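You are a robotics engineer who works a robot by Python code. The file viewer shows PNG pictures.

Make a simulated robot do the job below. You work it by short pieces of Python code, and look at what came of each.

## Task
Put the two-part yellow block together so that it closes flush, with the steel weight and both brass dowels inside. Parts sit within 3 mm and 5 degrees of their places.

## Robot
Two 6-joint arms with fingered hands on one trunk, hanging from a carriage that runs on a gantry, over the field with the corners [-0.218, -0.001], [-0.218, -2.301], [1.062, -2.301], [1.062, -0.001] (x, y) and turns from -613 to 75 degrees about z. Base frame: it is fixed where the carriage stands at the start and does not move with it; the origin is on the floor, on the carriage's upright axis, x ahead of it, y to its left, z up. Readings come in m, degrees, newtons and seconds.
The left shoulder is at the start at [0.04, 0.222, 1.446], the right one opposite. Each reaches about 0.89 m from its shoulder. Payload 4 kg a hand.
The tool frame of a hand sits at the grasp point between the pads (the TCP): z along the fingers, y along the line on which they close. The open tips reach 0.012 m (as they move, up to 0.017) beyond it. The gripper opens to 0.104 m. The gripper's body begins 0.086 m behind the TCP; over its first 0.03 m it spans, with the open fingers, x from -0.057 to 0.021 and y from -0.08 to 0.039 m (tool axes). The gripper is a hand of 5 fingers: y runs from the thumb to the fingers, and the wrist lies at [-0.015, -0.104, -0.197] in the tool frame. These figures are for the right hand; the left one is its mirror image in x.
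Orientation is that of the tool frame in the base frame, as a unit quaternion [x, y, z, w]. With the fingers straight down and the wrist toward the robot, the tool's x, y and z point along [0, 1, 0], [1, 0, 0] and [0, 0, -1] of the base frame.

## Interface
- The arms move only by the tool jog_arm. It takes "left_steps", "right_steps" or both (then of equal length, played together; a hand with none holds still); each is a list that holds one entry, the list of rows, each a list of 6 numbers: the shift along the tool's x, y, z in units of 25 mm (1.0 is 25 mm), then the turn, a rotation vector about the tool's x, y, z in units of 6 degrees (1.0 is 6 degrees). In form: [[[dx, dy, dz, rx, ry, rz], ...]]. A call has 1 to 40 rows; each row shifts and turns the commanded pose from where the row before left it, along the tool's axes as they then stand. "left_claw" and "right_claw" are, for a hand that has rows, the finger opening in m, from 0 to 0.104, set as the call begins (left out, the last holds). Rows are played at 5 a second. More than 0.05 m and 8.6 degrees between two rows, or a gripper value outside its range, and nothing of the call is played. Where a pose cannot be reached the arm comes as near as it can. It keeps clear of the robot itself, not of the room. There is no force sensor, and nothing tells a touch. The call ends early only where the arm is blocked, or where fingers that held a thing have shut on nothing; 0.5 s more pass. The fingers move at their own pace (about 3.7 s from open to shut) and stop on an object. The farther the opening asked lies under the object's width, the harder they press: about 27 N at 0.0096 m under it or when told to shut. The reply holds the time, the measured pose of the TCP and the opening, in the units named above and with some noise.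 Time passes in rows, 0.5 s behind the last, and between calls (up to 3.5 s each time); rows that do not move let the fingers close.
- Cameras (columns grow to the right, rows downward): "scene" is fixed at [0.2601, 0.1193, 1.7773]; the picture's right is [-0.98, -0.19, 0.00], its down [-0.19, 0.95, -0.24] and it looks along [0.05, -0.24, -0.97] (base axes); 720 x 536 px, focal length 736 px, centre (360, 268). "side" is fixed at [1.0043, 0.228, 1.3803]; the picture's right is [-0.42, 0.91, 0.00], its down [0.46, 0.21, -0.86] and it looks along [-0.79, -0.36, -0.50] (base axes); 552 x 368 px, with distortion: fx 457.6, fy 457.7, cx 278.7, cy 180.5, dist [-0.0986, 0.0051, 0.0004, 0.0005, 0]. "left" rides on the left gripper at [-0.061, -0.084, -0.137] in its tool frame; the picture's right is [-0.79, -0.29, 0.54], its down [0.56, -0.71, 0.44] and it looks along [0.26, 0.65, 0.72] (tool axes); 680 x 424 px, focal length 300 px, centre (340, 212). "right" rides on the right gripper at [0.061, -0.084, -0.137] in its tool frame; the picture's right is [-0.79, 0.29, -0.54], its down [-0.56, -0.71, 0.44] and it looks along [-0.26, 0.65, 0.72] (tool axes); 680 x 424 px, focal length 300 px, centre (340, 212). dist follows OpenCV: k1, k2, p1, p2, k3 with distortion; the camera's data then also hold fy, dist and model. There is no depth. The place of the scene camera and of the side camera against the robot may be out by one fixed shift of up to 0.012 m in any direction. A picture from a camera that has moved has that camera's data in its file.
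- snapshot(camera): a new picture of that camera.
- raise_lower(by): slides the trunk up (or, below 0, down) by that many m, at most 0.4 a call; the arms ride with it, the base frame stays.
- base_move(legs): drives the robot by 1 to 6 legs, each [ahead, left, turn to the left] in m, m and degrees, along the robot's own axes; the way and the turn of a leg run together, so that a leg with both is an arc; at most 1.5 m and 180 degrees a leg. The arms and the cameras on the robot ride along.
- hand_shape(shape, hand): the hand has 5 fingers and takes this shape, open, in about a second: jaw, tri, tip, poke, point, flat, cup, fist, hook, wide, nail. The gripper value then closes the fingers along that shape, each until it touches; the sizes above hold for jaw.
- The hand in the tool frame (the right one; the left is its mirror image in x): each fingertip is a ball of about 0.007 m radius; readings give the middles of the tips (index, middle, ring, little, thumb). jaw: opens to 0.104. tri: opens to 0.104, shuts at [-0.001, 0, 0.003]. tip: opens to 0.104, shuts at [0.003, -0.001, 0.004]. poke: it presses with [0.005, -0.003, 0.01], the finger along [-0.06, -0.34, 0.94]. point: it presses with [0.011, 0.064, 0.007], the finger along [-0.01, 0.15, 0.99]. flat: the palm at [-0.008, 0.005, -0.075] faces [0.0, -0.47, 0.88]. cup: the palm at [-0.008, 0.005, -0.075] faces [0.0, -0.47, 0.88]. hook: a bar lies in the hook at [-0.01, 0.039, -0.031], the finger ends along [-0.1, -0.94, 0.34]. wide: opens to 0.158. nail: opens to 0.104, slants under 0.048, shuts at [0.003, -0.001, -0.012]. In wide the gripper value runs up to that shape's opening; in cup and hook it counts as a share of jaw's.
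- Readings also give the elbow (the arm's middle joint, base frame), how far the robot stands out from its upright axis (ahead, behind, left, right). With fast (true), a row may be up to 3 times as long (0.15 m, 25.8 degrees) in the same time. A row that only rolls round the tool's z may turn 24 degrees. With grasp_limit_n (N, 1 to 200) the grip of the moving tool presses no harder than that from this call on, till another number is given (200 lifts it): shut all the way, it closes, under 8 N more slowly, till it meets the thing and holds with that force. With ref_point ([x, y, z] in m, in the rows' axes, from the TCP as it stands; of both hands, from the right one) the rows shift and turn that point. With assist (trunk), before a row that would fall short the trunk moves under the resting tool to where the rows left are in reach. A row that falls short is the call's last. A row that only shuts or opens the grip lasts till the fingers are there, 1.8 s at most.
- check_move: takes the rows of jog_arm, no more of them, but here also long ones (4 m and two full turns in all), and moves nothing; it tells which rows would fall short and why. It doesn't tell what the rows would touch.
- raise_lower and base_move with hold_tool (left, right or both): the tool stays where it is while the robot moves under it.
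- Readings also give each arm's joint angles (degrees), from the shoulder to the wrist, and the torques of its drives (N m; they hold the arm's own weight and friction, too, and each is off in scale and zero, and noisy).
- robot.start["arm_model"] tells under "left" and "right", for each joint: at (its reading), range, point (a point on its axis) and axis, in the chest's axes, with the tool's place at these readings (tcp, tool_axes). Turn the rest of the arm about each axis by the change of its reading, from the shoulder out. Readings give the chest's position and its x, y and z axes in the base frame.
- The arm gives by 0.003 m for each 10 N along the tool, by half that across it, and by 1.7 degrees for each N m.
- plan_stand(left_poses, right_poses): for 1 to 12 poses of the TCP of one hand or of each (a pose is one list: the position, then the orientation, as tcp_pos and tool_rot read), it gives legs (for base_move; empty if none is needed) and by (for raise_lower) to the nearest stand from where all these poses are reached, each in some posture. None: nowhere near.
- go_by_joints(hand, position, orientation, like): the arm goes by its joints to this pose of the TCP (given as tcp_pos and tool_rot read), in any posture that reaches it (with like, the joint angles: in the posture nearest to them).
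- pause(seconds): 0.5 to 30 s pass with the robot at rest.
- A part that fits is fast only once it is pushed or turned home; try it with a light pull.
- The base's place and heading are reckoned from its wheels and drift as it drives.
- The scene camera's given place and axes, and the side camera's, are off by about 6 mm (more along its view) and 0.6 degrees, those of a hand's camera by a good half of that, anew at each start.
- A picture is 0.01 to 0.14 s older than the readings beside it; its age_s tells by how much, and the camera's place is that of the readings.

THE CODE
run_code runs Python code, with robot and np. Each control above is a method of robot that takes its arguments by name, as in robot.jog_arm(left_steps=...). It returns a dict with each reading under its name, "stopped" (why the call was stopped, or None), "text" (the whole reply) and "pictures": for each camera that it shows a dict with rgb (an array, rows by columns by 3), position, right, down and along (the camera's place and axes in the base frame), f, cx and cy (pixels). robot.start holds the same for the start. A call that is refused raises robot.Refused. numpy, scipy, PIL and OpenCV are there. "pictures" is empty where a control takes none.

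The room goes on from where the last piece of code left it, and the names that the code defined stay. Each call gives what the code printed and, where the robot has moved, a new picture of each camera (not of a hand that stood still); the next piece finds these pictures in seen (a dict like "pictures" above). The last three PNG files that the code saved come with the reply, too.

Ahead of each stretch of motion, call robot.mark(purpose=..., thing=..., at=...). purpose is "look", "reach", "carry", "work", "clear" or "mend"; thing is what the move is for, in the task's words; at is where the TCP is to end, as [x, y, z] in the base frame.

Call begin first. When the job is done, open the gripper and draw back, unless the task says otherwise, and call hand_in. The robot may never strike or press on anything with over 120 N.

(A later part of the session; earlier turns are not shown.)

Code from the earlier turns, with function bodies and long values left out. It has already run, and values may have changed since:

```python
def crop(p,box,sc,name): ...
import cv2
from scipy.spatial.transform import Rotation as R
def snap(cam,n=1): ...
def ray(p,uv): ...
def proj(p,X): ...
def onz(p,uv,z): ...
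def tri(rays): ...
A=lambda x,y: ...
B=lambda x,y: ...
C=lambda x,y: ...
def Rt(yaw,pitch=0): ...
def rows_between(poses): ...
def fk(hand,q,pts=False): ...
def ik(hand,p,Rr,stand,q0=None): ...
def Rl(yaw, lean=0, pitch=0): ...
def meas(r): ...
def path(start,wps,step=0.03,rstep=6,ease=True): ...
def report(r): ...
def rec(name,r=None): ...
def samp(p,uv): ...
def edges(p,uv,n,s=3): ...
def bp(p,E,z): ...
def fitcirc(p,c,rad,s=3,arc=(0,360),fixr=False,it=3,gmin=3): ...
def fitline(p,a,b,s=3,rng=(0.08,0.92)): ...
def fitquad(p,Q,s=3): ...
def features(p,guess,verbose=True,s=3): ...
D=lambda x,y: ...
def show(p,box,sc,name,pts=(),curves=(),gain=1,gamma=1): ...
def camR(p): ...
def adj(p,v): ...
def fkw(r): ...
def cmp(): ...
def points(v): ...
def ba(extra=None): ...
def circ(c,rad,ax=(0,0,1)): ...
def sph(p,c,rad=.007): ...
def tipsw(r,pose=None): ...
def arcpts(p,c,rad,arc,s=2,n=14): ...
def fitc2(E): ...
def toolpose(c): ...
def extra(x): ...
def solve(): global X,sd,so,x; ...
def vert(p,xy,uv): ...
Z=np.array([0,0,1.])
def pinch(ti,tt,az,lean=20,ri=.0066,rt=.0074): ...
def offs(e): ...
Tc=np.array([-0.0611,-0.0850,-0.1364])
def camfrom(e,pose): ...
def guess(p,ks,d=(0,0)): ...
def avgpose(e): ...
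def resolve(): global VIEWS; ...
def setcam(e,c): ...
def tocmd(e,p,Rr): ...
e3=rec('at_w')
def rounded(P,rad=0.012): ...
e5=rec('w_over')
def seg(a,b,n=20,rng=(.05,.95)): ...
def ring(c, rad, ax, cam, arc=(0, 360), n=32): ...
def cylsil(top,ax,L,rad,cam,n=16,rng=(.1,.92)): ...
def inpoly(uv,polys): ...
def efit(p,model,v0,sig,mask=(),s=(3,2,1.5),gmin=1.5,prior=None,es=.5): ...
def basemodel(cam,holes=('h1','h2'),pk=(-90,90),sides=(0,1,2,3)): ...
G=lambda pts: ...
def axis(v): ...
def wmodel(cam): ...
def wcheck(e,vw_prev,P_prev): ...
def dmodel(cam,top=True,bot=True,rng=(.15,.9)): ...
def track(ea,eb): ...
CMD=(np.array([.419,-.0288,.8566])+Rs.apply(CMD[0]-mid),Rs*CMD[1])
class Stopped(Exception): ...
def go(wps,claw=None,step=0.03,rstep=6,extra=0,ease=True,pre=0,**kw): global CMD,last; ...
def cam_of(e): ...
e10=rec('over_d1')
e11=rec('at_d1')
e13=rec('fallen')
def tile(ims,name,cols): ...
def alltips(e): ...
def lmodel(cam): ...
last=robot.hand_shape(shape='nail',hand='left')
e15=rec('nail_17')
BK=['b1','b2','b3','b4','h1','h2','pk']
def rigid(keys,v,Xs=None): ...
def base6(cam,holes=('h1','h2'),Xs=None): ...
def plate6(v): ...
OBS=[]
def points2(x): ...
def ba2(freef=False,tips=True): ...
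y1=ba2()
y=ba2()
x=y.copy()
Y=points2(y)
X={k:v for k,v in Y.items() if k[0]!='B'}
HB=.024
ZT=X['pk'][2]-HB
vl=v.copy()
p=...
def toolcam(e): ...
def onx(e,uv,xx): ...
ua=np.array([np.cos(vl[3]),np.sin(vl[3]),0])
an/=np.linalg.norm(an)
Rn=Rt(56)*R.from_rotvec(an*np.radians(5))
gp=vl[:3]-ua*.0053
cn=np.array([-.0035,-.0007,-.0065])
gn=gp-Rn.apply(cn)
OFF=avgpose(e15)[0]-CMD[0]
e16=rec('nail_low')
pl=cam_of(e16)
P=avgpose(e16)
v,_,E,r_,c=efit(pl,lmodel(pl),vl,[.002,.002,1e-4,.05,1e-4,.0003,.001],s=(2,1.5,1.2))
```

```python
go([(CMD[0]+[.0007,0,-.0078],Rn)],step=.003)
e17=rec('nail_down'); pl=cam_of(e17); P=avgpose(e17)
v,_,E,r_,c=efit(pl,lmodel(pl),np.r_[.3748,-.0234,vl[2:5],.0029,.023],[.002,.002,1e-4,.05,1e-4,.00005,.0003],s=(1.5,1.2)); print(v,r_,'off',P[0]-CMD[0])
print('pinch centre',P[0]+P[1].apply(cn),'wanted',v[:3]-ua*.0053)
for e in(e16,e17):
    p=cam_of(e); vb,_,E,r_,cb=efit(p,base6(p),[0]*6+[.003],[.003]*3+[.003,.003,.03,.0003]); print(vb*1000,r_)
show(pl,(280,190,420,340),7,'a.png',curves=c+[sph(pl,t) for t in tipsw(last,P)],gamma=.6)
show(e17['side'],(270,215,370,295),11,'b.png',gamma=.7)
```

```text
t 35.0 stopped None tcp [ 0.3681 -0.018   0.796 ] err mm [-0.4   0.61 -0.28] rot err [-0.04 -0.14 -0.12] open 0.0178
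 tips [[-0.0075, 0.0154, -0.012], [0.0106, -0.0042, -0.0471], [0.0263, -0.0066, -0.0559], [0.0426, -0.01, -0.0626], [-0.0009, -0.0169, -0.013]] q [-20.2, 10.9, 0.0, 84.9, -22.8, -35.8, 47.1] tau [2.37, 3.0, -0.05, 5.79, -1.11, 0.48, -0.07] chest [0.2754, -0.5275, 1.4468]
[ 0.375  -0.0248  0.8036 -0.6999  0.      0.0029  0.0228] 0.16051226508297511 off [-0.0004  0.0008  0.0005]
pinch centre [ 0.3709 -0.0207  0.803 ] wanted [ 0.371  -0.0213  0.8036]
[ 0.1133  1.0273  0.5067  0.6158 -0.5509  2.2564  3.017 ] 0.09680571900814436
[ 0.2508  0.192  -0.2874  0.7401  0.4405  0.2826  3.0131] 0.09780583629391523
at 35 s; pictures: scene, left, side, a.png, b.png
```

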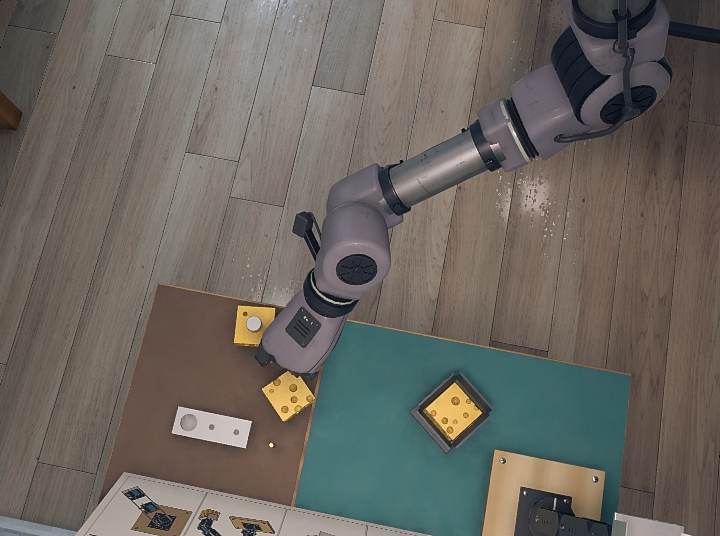

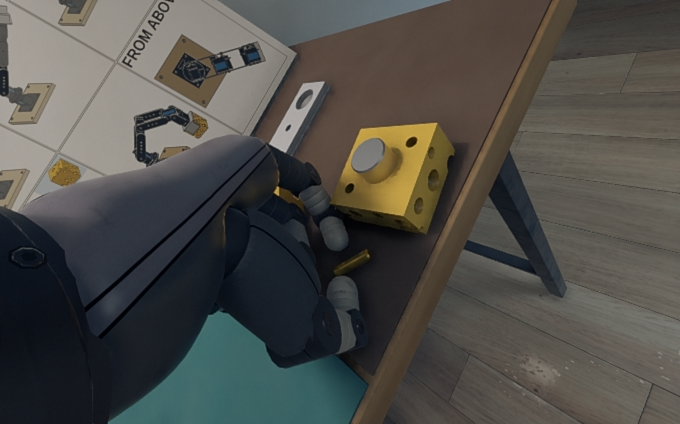

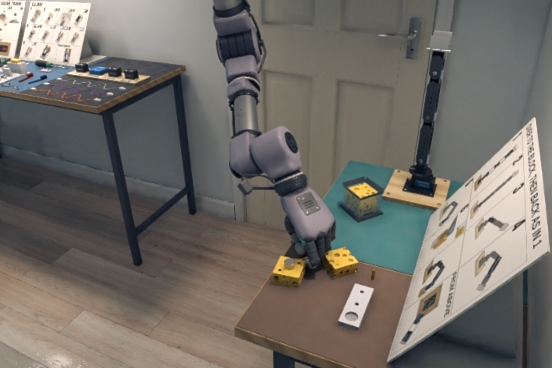

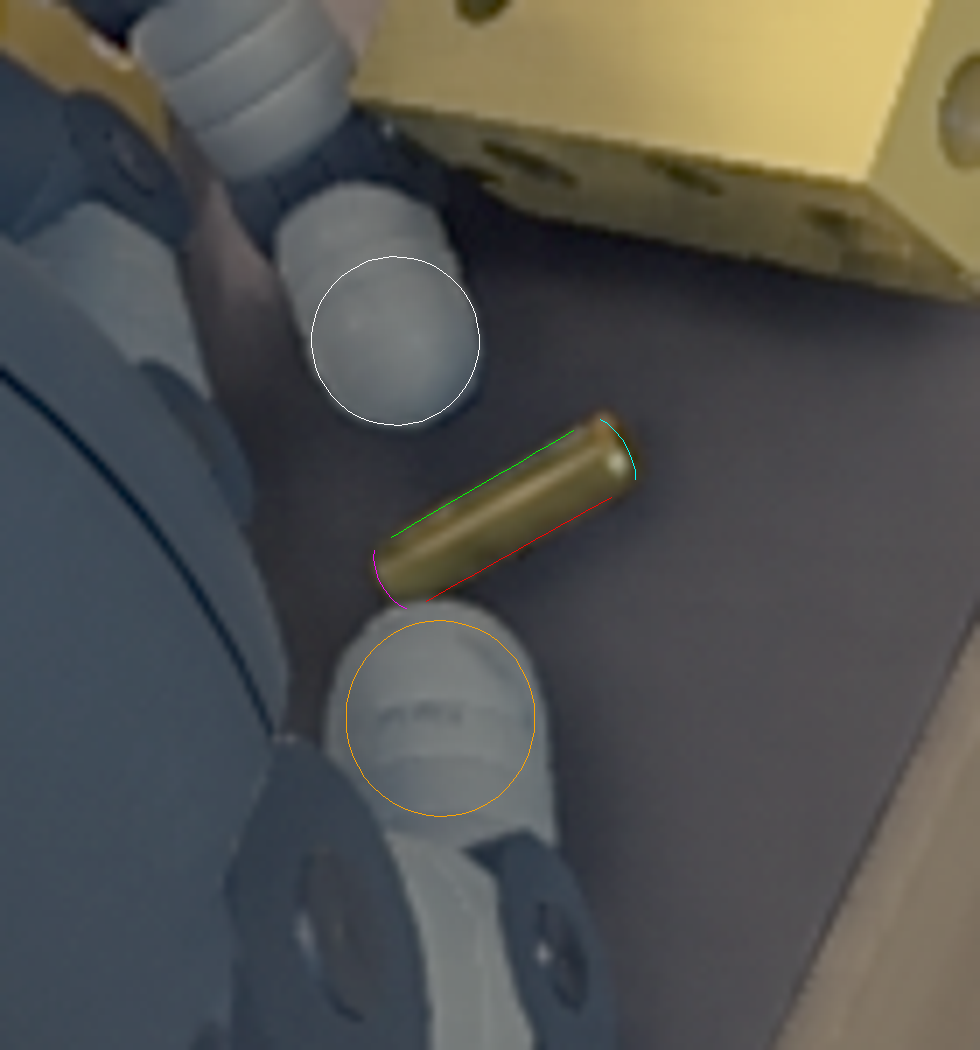

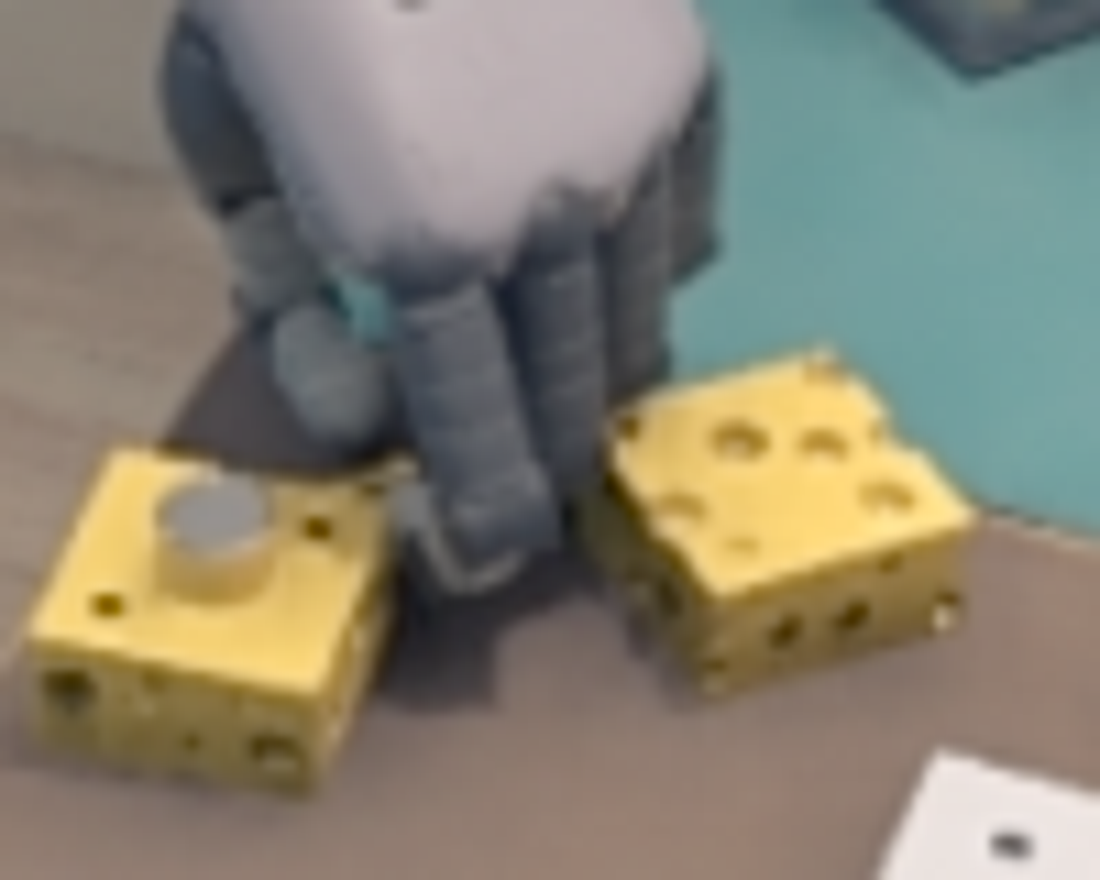

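```python
go([(CMD[0]+[-.0002,-.0001,-.0012],Rn)],step=.003)
e18=rec('nail_down2'); pl=cam_of(e18); P=avgpose(e18); print(P[0]-CMD[0])
def shift(pa,pb,box):
    a=cv2.cvtColor(pa['rgb'],cv2.COLOR_RGB2GRAY)[box[1]:box[3],box[0]:box[2]].astype(np.float32);b=cv2.cvtColor(pb['rgb'],cv2.COLOR_RGB2GRAY).astype(np.float32)
    W=np.array([[1,0,box[0]],[0,1,box[1]]],np.float32)
    cc,W=cv2.findTransformECC(a,b,W,cv2.MOTION_TRANSLATION,(3,100,1e-6),None,1); return (W[:,2]-box[:2]).round(2),round(cc,3)
for nm,b in[('dowel',(345,246,375,272)),('index',(318,215,350,253)),('thumb',(325,278,368,345)),('block',(405,160,455,235))]: print(nm,shift(e17['left'],e18['left'],b))
print('per mm down',proj(pl,vl[:3]+Z*.001)-proj(pl,vl[:3]))
```

```text
t 35.5 stopped None tcp [ 0.369  -0.017   0.7958] err mm [0.7  1.71 0.72] rot err [ 0.04 -0.28 -0.12] open 0.0177
 tips [[-0.0075, 0.0154, -0.012], [0.0106, -0.0042, -0.0471], [0.0263, -0.0066, -0.0559], [0.0426, -0.01, -0.0626], [-0.0009, -0.0169, -0.013]] q [-20.1, 10.9, 0.0, 84.6, -22.9, -35.5, 47.3] tau [2.22, 2.73, -0.37, 5.22, -1.09, 0.43, 0.0] chest [0.2754, -0.5275, 1.4469]
[0.0004 0.0015 0.0009]
dowel (array([-1.1 , -0.09]), 0.94)
index (array([-0.06,  0.03]), 0.998)
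thumb (array([-0.04, -0.01]), 0.999)
block (array([-0.94, -0.39]), 0.997)
per mm down [[-1.065  -0.5078]]
at 36 s; pictures: scene, side
```

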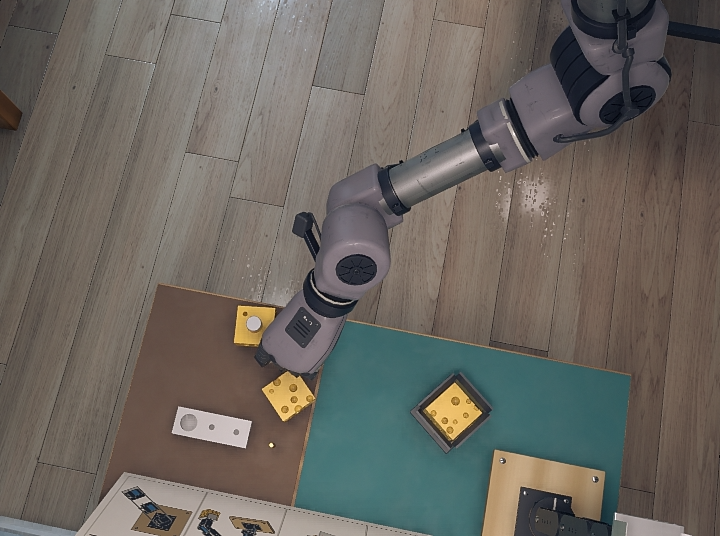

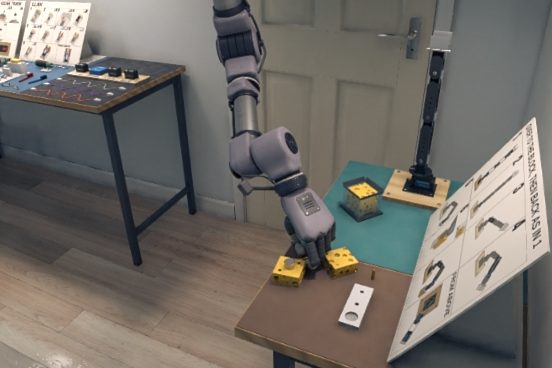

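```python
go([(CMD[0]+[0,0,-.0004],Rn)],claw=0.0,extra=7,grasp_limit_n=5)
e19=rec('nail_shut'); pl=cam_of(e19); P=avgpose(e19); print(P[0]-CMD[0])
show(pl,(280,190,420,340),7,'a.png',curves=c+[sph(pl,t) for t in tipsw(last,P)],gamma=.6)
```

```text
t 38.3 stopped None tcp [ 0.3689 -0.0168  0.7956] err mm [0.6  1.91 0.92] rot err [ 0.04 -0.28 -0.12] open 0.0011
 tips [[-0.0063, 0.0039, -0.0123], [0.0106, -0.0036, -0.0569], [0.0269, -0.0046, -0.0643], [0.0421, -0.0084, -0.069], [0.0, -0.0102, -0.015]] q [-20.1, 10.9, 0.0, 84.5, -22.9, -35.5, 47.3] tau [1.35, 3.34, -0.23, 4.88, -0.89, 0.32, -0.08] chest [0.2754, -0.5274, 1.4468]
[0.0001 0.0016 0.001 ]
at 38 s; pictures: scene, left, side, a.png
```

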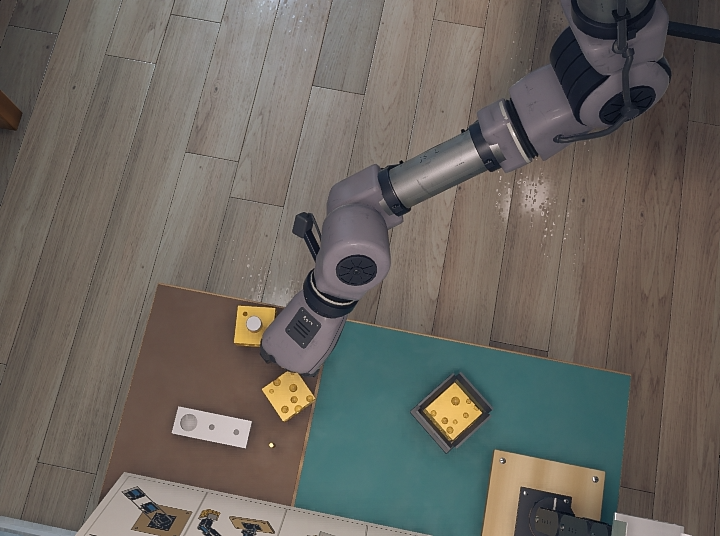

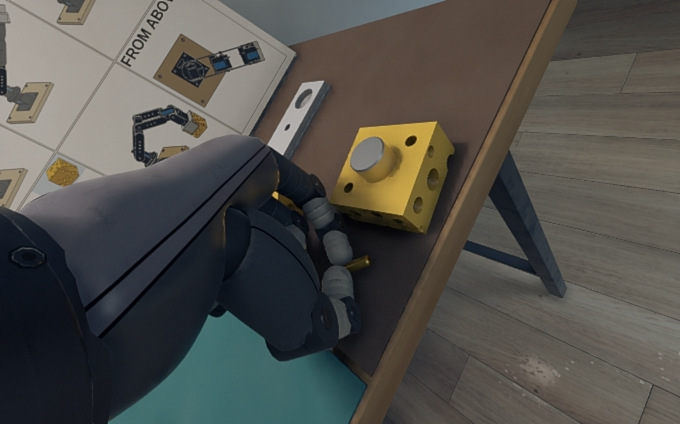

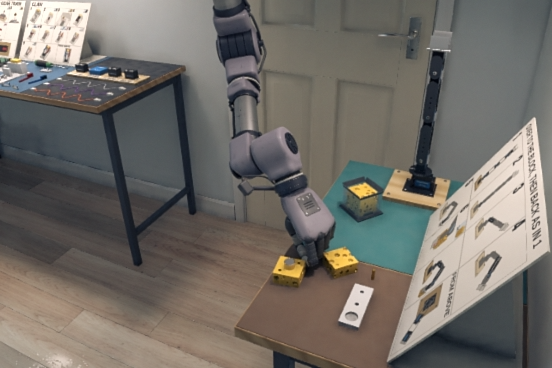

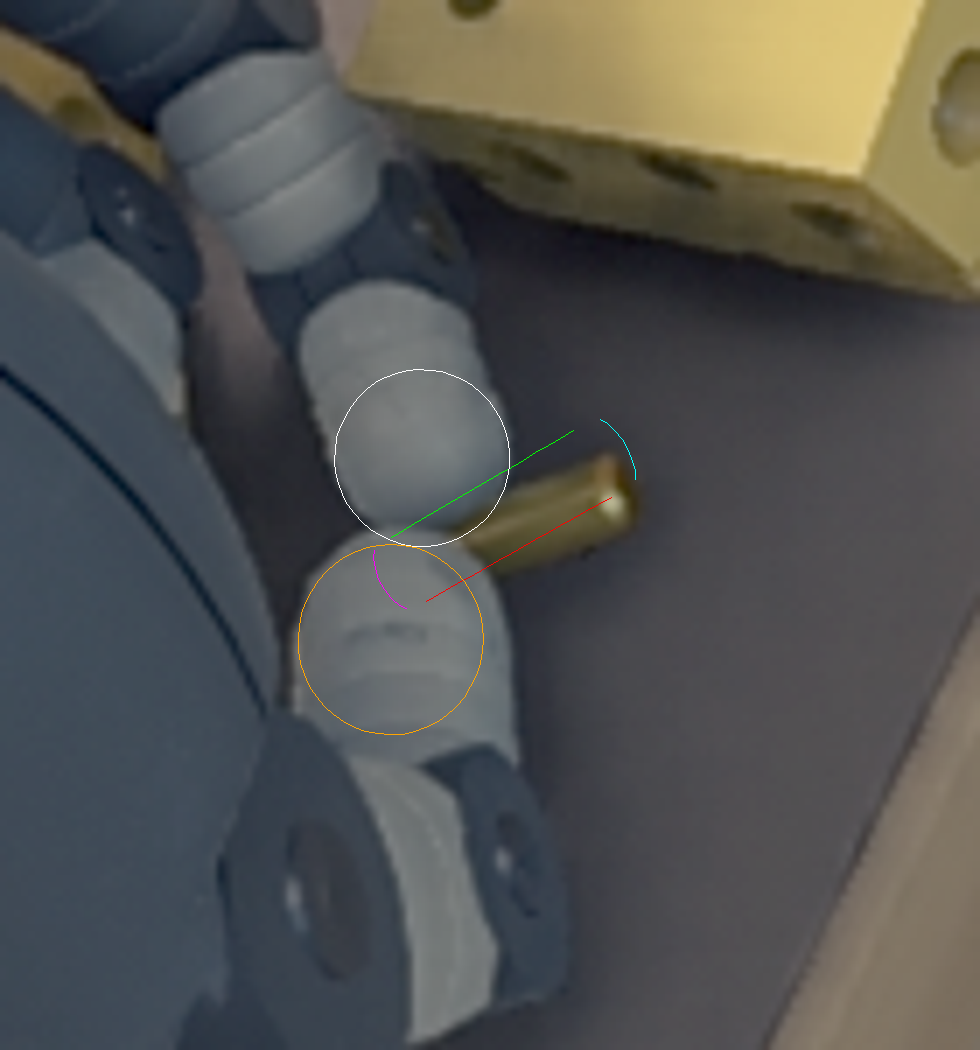

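```python
try: go([(CMD[0]+Z*.012,Rn)],step=.005)
except Stopped as s: print(s)
e20=rec('nail_lift'); pl=cam_of(e20); P=avgpose(e20); print(P[0]-CMD[0])
show(pl,(280,190,420,340),7,'a.png',curves=[sph(pl,t) for t in tipsw(last,P)],gamma=.6)
show(e20['side'],(270,215,370,295),11,'b.png',gamma=.7)
```

```text
t 39.4 stopped None tcp [ 0.3681 -0.0181  0.8066] err mm [-0.2   0.61 -0.08] rot err [ 0.04 -0.28 -0.12] open 0.0001
 tips [[-0.0058, 0.0057, -0.0121], [0.0106, -0.0036, -0.0569], [0.0269, -0.0046, -0.0643], [0.0421, -0.0084, -0.069], [0.0, -0.0102, -0.015]] q [-21.0, 11.3, 0.0, 87.7, -21.6, -37.7, 46.1] tau [1.64, 3.7, -0.14, 5.72, -1.05, 0.41, -0.1] chest [0.2754, -0.5275, 1.4468]
[0.0001 0.0012 0.0007]
at 39 s; pictures: scene, left, side, a.png, b.png
```

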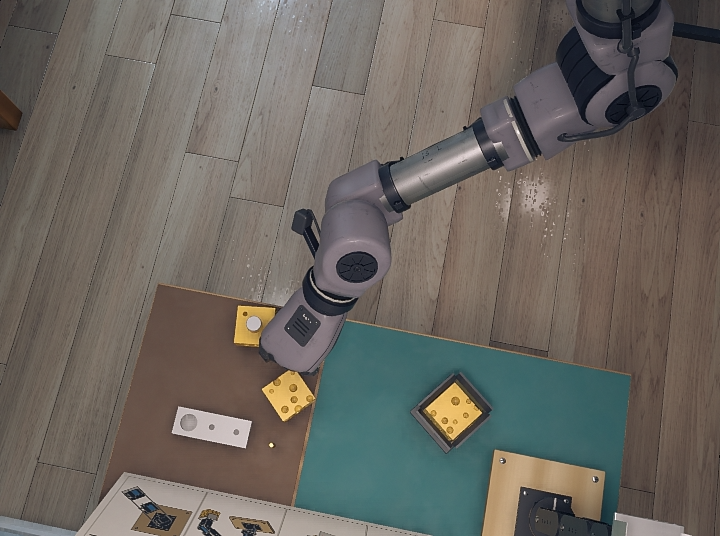

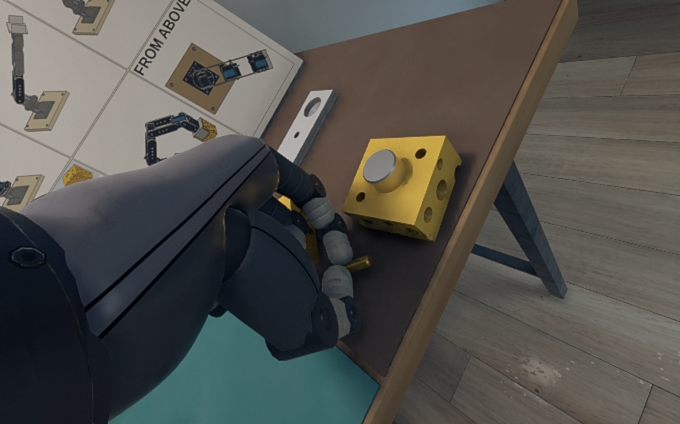

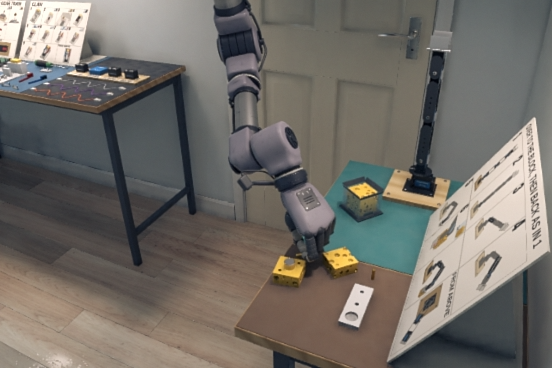

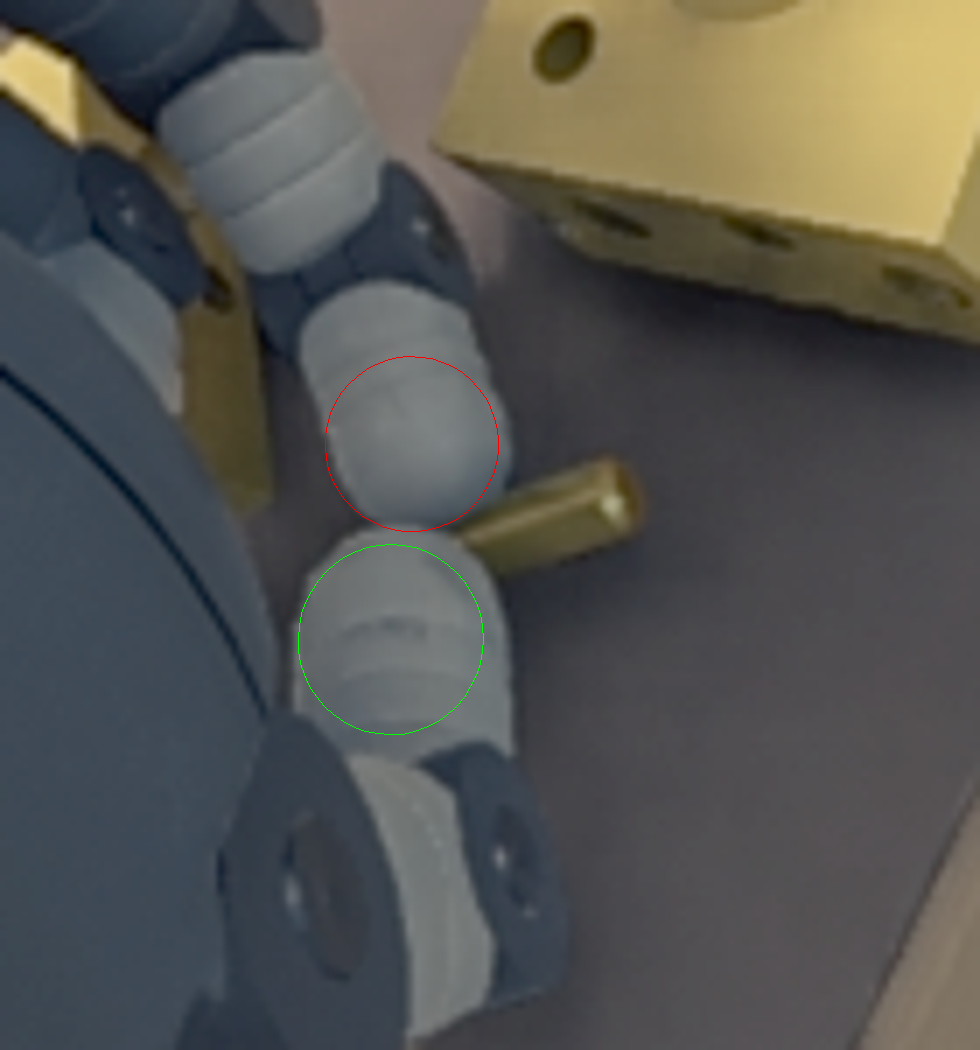

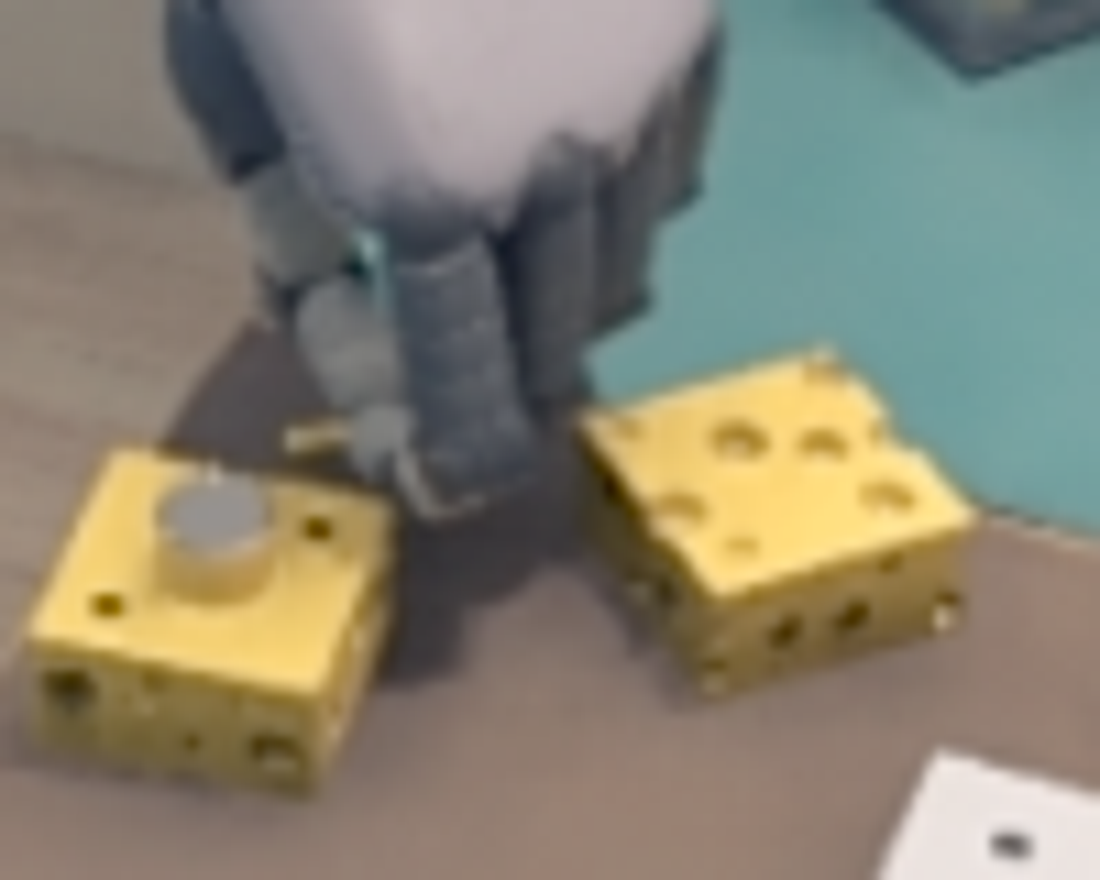

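```python
def endmodel(cam,rng=(.05,.55)):
    # v: free end (3), azimuth, elevation of the direction toward the free end
    def m(v):
        a=np.array([np.cos(v[3])*np.cos(v[4]),np.sin(v[3])*np.cos(v[4]),np.sin(v[4])])
        front=a@(cam['position']-v[:3])>0
        return cylsil(v[:3],a,.023,.0029,cam,rng=rng)+[ring(v[:3]-a*.0003,.0028,a,cam,(115,245) if front else (-65,65),8)]
    return m
def udir(v): return np.array([np.cos(v[3])*np.cos(v[4]),np.sin(v[3])*np.cos(v[4]),np.sin(v[4])])
p=cam_of(e19); P=avgpose(e19)
en=onz(p,(280+615/7,190+490/7),ZT+.0029)
v,s_,E,r_,c=efit(p,endmodel(p),np.r_[en,-.93,0],[.002,.002,1e-4,.2,1e-3],s=(1.5,1.2,1.0)); print(v,r_)
endT=P[1].inv().apply(v[:3]-P[0]); uT=P[1].inv().apply(udir(v)); print(endT,uT,endT-uT*.023)
tc=toolcam(e20)
v20,s_,E,r_,c=efit(tc,endmodel(tc),np.r_[endT,np.arctan2(uT[1],uT[0]),np.arcsin(uT[2])],[.0003,.0004,.001,.02,.05],s=(1.5,1.2,1.0)); print(v20,udir(v20),r_)
show(tc,(330,240,385,290),18,'a.png',E,c,gamma=.6)
def Rup(u,az):
    f=Z-u*u[2]; f/=np.linalg.norm(f); fw=np.array([np.cos(np.radians(az)),np.sin(np.radians(az)),0])
    return R.from_matrix(np.stack([-Z,fw,np.cross(-Z,fw)],1)@np.stack([u,f,np.cross(u,f)],1).T)
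endT=v20[:3]; uT=udir(v20)
for az in(142,130,118):
    Rh=Rup(uT,az); pt=X['h1']-Z*.005-Rh.apply(endT); print(az,pt)
    for zc in(1.37,1.33):
        q=np.array([0,-9,0,60,-105,-80,30.]); print('  ',zc,*ik('left',pt,Rh,(0.2754,-0.5275,29,zc),q))
    for nm,t in[('index',(-.006,.005,-.012)),('thumb',(0,-.010,-.015)),('thumbIP',(0,-.035,-.029)),('thumbMCP',(0,-.041,-.055)),('idxDIP',(-.0075,.021,-.015)),('cam',Tc),('wrist',(.015,-.104,-.197))]:
        print('    ',nm,pt+Rh.apply(t))
```

```text
[ 0.3804 -0.0335  0.8036 -0.8837  0.    ] 0.15571729350497399
[-0.0184 -0.0067 -0.0097] [-0.9551 -0.2839 -0.0843] [ 0.0035 -0.0002 -0.0077]
[-0.0184 -0.0068 -0.0096 -2.8536 -0.0812] [-0.9556 -0.2831 -0.0811] 0.25201105333672214
142 [ 0.4362 -0.0358  0.84  ]
   1.37 [  18.586    -6.2989    0.       12.2892 -110.0094 -100.7491   68.3984] 6.982833133768462e-09 10.289169039097018
   1.33 [   7.6792   -6.78      0.       39.2839 -113.3845  -94.6387   53.2965] 1.32844160995551e-12 16.21997444708958
     index [ 0.4493 -0.0378  0.8348]
     thumb [ 0.4419 -0.0524  0.836 ]
     thumbIP [ 0.4377 -0.0795  0.8278]
     thumbMCP [ 0.4544 -0.0999  0.824 ]
     idxDIP [ 0.4616 -0.0274  0.8376]
     cam [ 0.4985 -0.1659  0.7465]
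     wrist [ 0.5259 -0.2378  0.809 ]
130 [ 0.4375 -0.0348  0.84  ]
   1.37 [   5.8153   -4.8884    0.       32.8071 -120.8595  -89.1724   64.0467] 3.241291365007254e-13 18.111556221069105
   1.33 [  -0.8922   -5.5107    0.       50.5765 -121.118   -83.5008   54.4943] 1.8190384918406231e-09 17.489339599363827
     index [ 0.45   -0.0395  0.8348]
     thumb [ 0.4396 -0.0522  0.836 ]
     thumbIP [ 0.4299 -0.0779  0.8278]
     thumbMCP [ 0.442  -0.1013  0.824 ]
     idxDIP [ 0.4641 -0.0318  0.8376]
     cam [ 0.4715 -0.175   0.7465]
     wrist [ 0.4833 -0.2511  0.809 ]
118 [ 0.4391 -0.0341  0.84  ]
   1.37 [  -2.4834   -2.5647    0.       44.2374 -129.2746  -78.8506   66.5261] 7.521517962579604e-10 20.43527768869859
   1.33 [  -8.0574   -3.0516    0.       59.2192 -127.9678  -73.0332   58.8911] 1.7196563501406858e-09 19.948434292992655
     index [ 0.4502 -0.0413  0.8348]
     thumb [ 0.4375 -0.0516  0.836 ]
     thumbIP [ 0.4226 -0.0746  0.8278]
     thumbMCP [ 0.4296 -0.1001  0.824 ]
     idxDIP [ 0.4657 -0.0367  0.8376]
     cam [ 0.4431 -0.1783  0.7465]
     wrist [ 0.4388 -0.2552  0.809 ]
at 39 s; pictures: a.png
```

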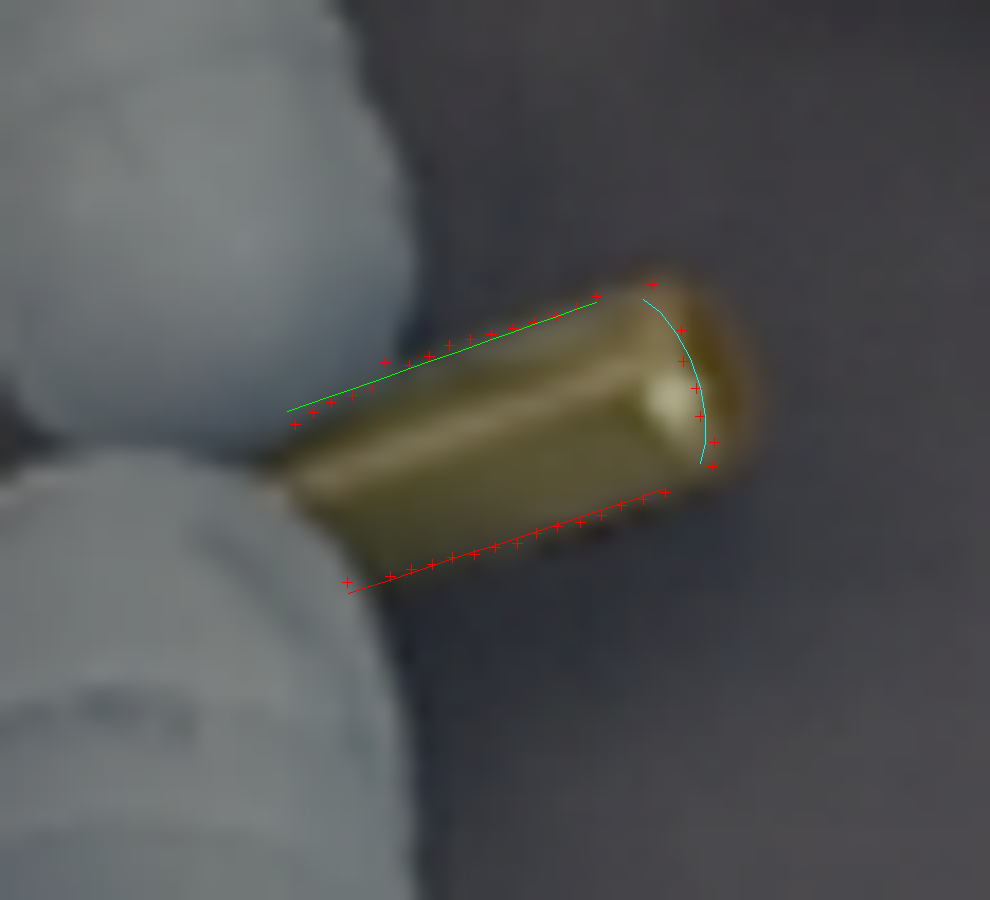

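```python
endT=endT+uT*.0015
Rh=Rup(uT,130); ph=X['h1']+Z*.024-Rh.apply(endT)
robot.mark(purpose='carry',thing='first brass dowel',at=[float(v) for v in ph-Z*.029])
go([(np.r_[CMD[0][:2],.848],Rn)],step=.009)
m0=meas(last)
last=robot.raise_lower(by=-0.10,hold_tool='left'); report(last); print(last['right_tcp_pos'])
e21=rec('trunk_down'); print('off',avgpose(e21)[0]-CMD[0]); print('dowel shift',shift(e20['left'],e21['left'],(352,257,370,270)))
ps=path(CMD,[(ph,Rh)],.02,7)
KP=[('end',endT),('thumbIP',(0,-.035,-.029)),('cam',Tc),('wrist',(.015,-.104,-.197)),('idxPIP',(-.009,.04,-.04))]
for p_,R_ in ps[::3]: print(*[(n,(p_+R_.apply(t)).round(3)) for n,t in KP])
print(robot.check_move(left_steps=[rows_between(ps+[(ph-Z*.03,Rh)])])['text'])
```

```text
t 41.0 stopped None tcp [ 0.3677 -0.0174  0.8476] err mm [-0.6   1.31 -0.4 ] rot err [-0.04 -0.14 -0.12] open 0.0001
 tips [[-0.0058, 0.0057, -0.0121], [0.0106, -0.0036, -0.0569], [0.0269, -0.0046, -0.0643], [0.0429, -0.0073, -0.0698], [0.0, -0.0102, -0.015]] q [-23.7, 12.9, 0.0, 97.9, -17.7, -45.1, 43.1] tau [1.28, 3.94, -0.14, 6.13, -1.17, 0.55, -0.03] chest [0.2754, -0.5275, 1.4468]
t 43.0 stopped None tcp [ 0.3687 -0.0197  0.8494] err mm [ 0.4  -0.99  1.4 ] rot err [-0.04 -0.14 -0.12] open 0.0005
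 tips [[-0.0058, 0.0057, -0.0121], [0.0106, -0.0036, -0.0569], [0.0269, -0.0046, -0.0643], [0.0421, -0.0082, -0.0693], [-0.0008, -0.0094, -0.0129]] q [-27.5, 19.2, 0.0, 118.9, -11.0, -62.6, 41.4] tau [0.91, 4.61, -0.16, 6.78, -1.3, 0.44, -0.02] chest [0.2746, -0.5276, 1.3461]
[0.8164, -0.4844, 0.9534]
off [-0.     -0.0003  0.001 ]
dowel shift (array([ 3.59, -2.57]), 0.387)
('end', array([ 0.381, -0.036,  0.856])) ('thumbIP', array([ 0.35 , -0.05 ,  0.876])) ('cam', array([ 0.38 , -0.132,  0.977])) ('wrist', array([ 0.31 , -0.109,  1.044])) ('idxPIP', array([0.401, 0.007, 0.888]))
('end', array([ 0.391, -0.039,  0.854])) ('thumbIP', array([ 0.363, -0.056,  0.876])) ('cam', array([ 0.403, -0.152,  0.959])) ('wrist', array([ 0.342, -0.14 ,  1.036])) ('idxPIP', array([ 0.414, -0.001,  0.89 ]))
('end', array([ 0.404, -0.042,  0.852])) ('thumbIP', array([ 0.38 , -0.064,  0.874])) ('cam', array([ 0.433, -0.175,  0.924])) ('wrist', array([ 0.388, -0.182,  1.012])) ('idxPIP', array([ 0.434, -0.013,  0.89 ]))
('end', array([ 0.418, -0.044,  0.849])) ('thumbIP', array([ 0.399, -0.071,  0.87 ])) ('cam', array([ 0.458, -0.19 ,  0.876])) ('wrist', array([ 0.433, -0.222,  0.967])) ('idxPIP', array([ 0.457, -0.024,  0.886]))
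('end', array([ 0.429, -0.044,  0.848])) ('thumbIP', array([ 0.414, -0.076,  0.864])) ('cam', array([ 0.471, -0.191,  0.827])) ('wrist', array([ 0.464, -0.245,  0.91 ])) ('idxPIP', array([ 0.476, -0.033,  0.879]))
('end', array([ 0.438, -0.042,  0.848])) ('thumbIP', array([ 0.425, -0.078,  0.86 ])) ('cam', array([ 0.473, -0.182,  0.791])) ('wrist', array([ 0.48 , -0.252,  0.861])) ('idxPIP', array([ 0.489, -0.038,  0.873]))
every row is in reach
left fingertips at the last pose, as now bent (base frame): [[0.45, -0.039, 0.836], [0.47, -0.082, 0.845], [0.47, -0.092, 0.86], [0.469, -0.102, 0.873], [0.439, -0.049, 0.836]]
at 43 s; pictures: scene, right, left, side
```

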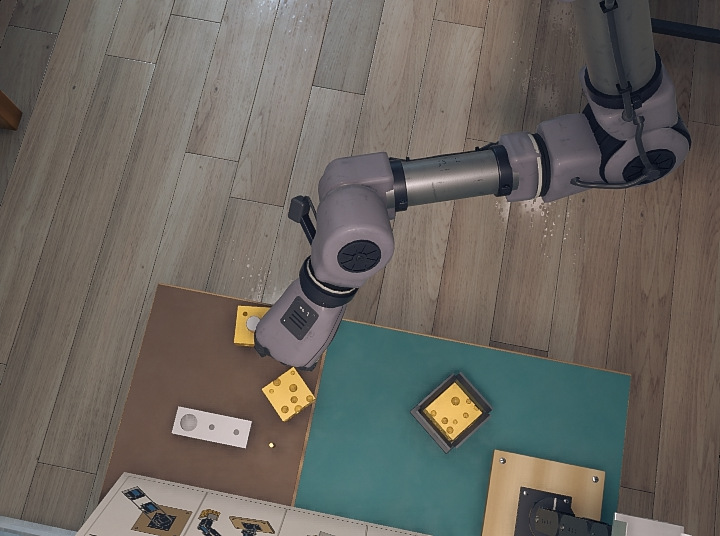

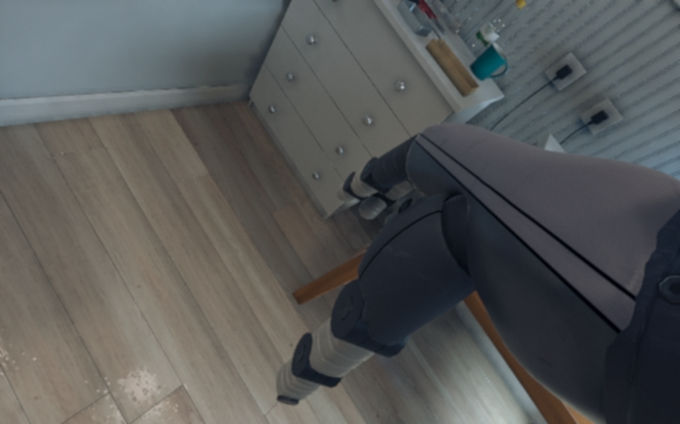

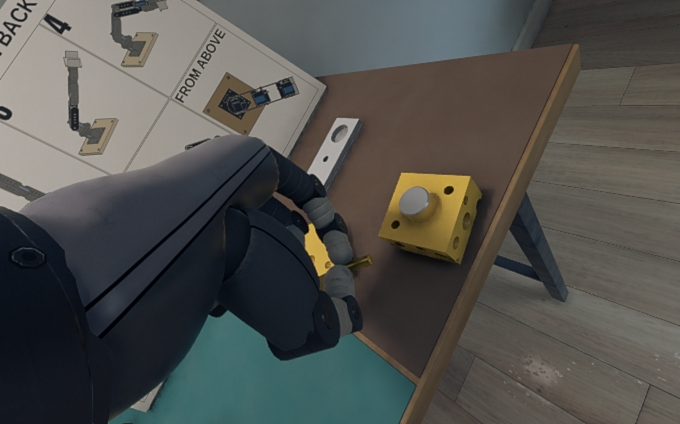

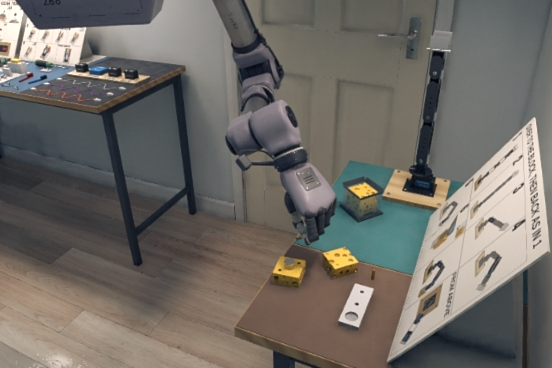

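```python
fs=[]
for i,e in enumerate([e19,e20,e21]):
    show(e['left'],(315,230,385,310),7,'/tmp/t%d.jpg'%i,curves=c,gamma=.6); fs.append('/tmp/t%d.jpg'%i)
tile(fs,'a.png',3)
```

```text
at 43 s; pictures: a.png
```

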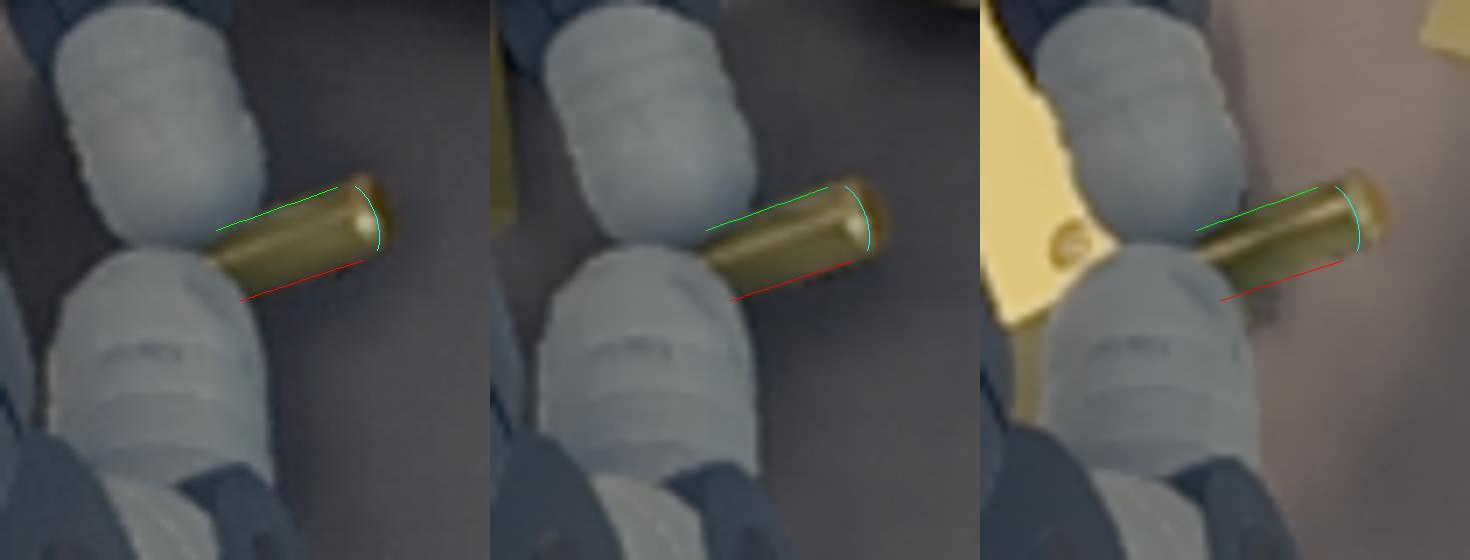

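```python
last=robot.pause(seconds=0.8); report(last)
e22=rec('hold')
for nm,b in[('dowel',(354,254,374,271)),('index',(322,232,350,262)),('thumb',(322,268,362,335)),('block',(405,175,475,255))]: print(nm,shift(e21['left'],e22['left'],b))
fs=[]
for i,e in enumerate([e20,e21,e22]):
    show(e['left'],(315,230,385,310),7,'/tmp/t%d.jpg'%i,curves=c,gamma=.6); fs.append('/tmp/t%d.jpg'%i)
tile(fs,'a.png',3)
```

```text
t 43.8 stopped None tcp [ 0.369  -0.0196  0.8492] err mm [ 0.7  -0.89  1.2 ] rot err [-0.04 -0.14 -0.12] open 0.0005
 tips [[-0.0058, 0.0057, -0.0121], [0.0106, -0.0036, -0.0569], [0.0269, -0.0046, -0.0643], [0.0421, -0.0082, -0.0693], [-0.0008, -0.0094, -0.0129]] q [-27.4, 19.1, 0.0, 118.8, -11.0, -62.6, 41.3] tau [1.44, 3.61, -0.19, 6.41, -1.42, 0.5, -0.04] chest [0.2747, -0.5276, 1.3465]
dowel (array([-0.  ,  0.01]), 0.997)
index (array([0.02, 0.06]), 0.999)
thumb (array([-0.,  0.]), 0.999)
block (array([-0.13,  0.08]), 0.999)
at 44 s; pictures: scene, side, a.png
```

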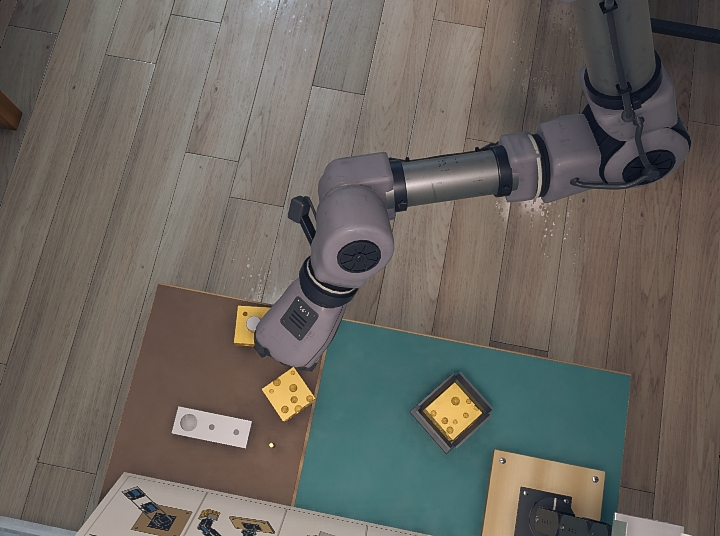

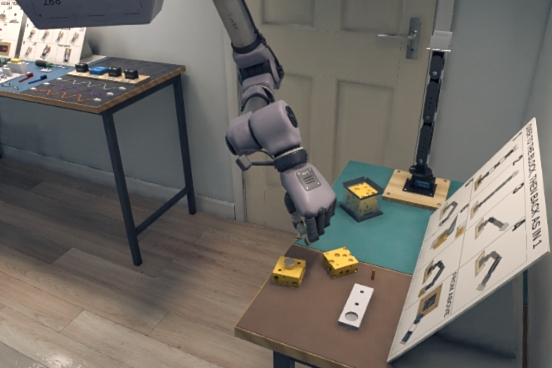

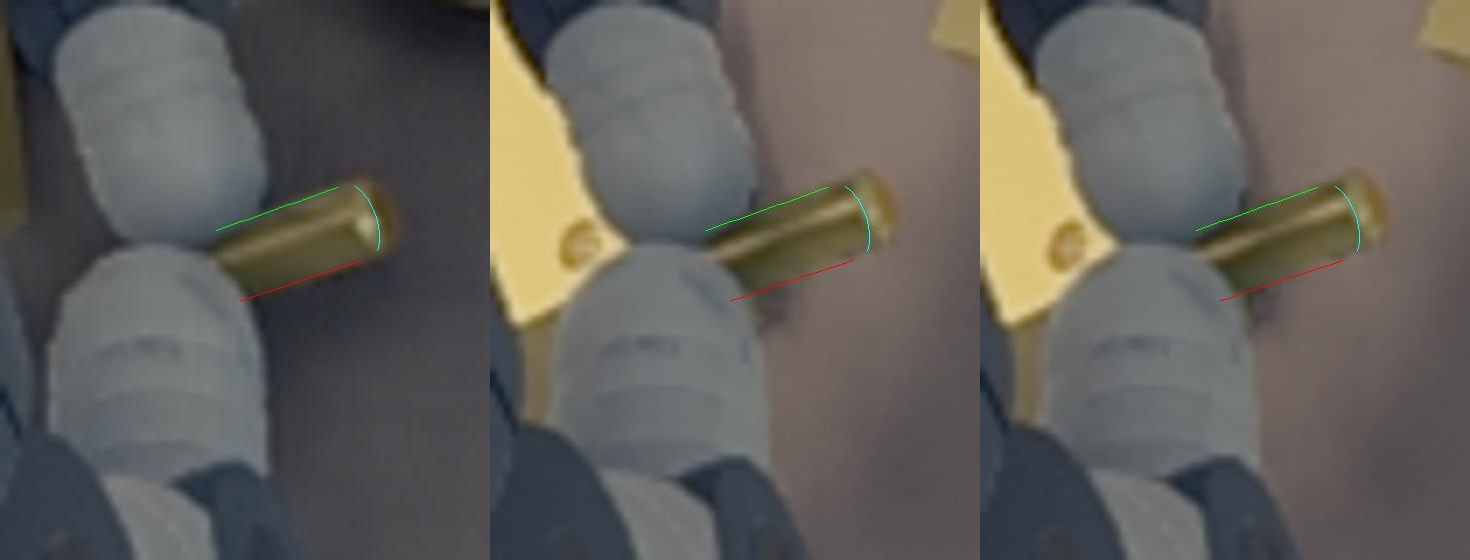

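```python
endT=endT+uT*.0008
Rm_=Rn*R.from_rotvec((Rn.inv()*Rh).as_rotvec()*.6); pm=CMD[0]*.4+ph*.6+[-.01,.02,.003]
go([(pm,Rm_),(ph,Rh)],step=.02,rstep=6.5)
e23=rec('rolled'); P=avgpose(e23); print('off',P[0]-CMD[0])
pl=cam_of(e23); ps_=adj(e23['scene'],x[26:32]); pd=adj(e23['side'],x[32:38])
en=P[0]+P[1].apply(endT); tp=P[0]+P[1].apply(endT-uT*.023); print(en,tp)
def ov(p): return [proj(p,circ(en,.0029)),proj(p,circ(tp,.0029)),proj(p,circ(X['h1'],.003)),proj(p,np.array([X[k] for k in['b1','b2','b3','b4','b1']]))]
show(pl,(310,190,470,330),7,'a.png',curves=ov(pl),gamma=.6)
show(ps_,(215,285,280,350),15,'b.png',curves=ov(ps_),gamma=.8)
show(pd,(250,225,315,290),15,'c.png',curves=ov(pd),gamma=.7)
```

```text
t 47.8 stopped None tcp [ 0.4378 -0.0344  0.8703] err mm [ 0.28  0.36 -0.25] rot err [-0.04 -0.31 -0.08] open 0.0008
 tips [[-0.0058, 0.0057, -0.0121], [0.0106, -0.0036, -0.0569], [0.0269, -0.0046, -0.0643], [0.0421, -0.0082, -0.0693], [-0.0008, -0.0094, -0.0129]] q [-2.7, -5.8, 0.0, 55.8, -121.0, -81.6, 51.7] tau [6.11, -1.89, -0.16, 5.42, -0.65, -0.56, -0.07] chest [0.2747, -0.5276, 1.3465]
off [0.0002 0.     0.0002]
[ 0.4419 -0.0417  0.8481] [ 0.4418 -0.0417  0.8711]
at 48 s; pictures: scene, left, side, a.png, b.png, c.png
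```

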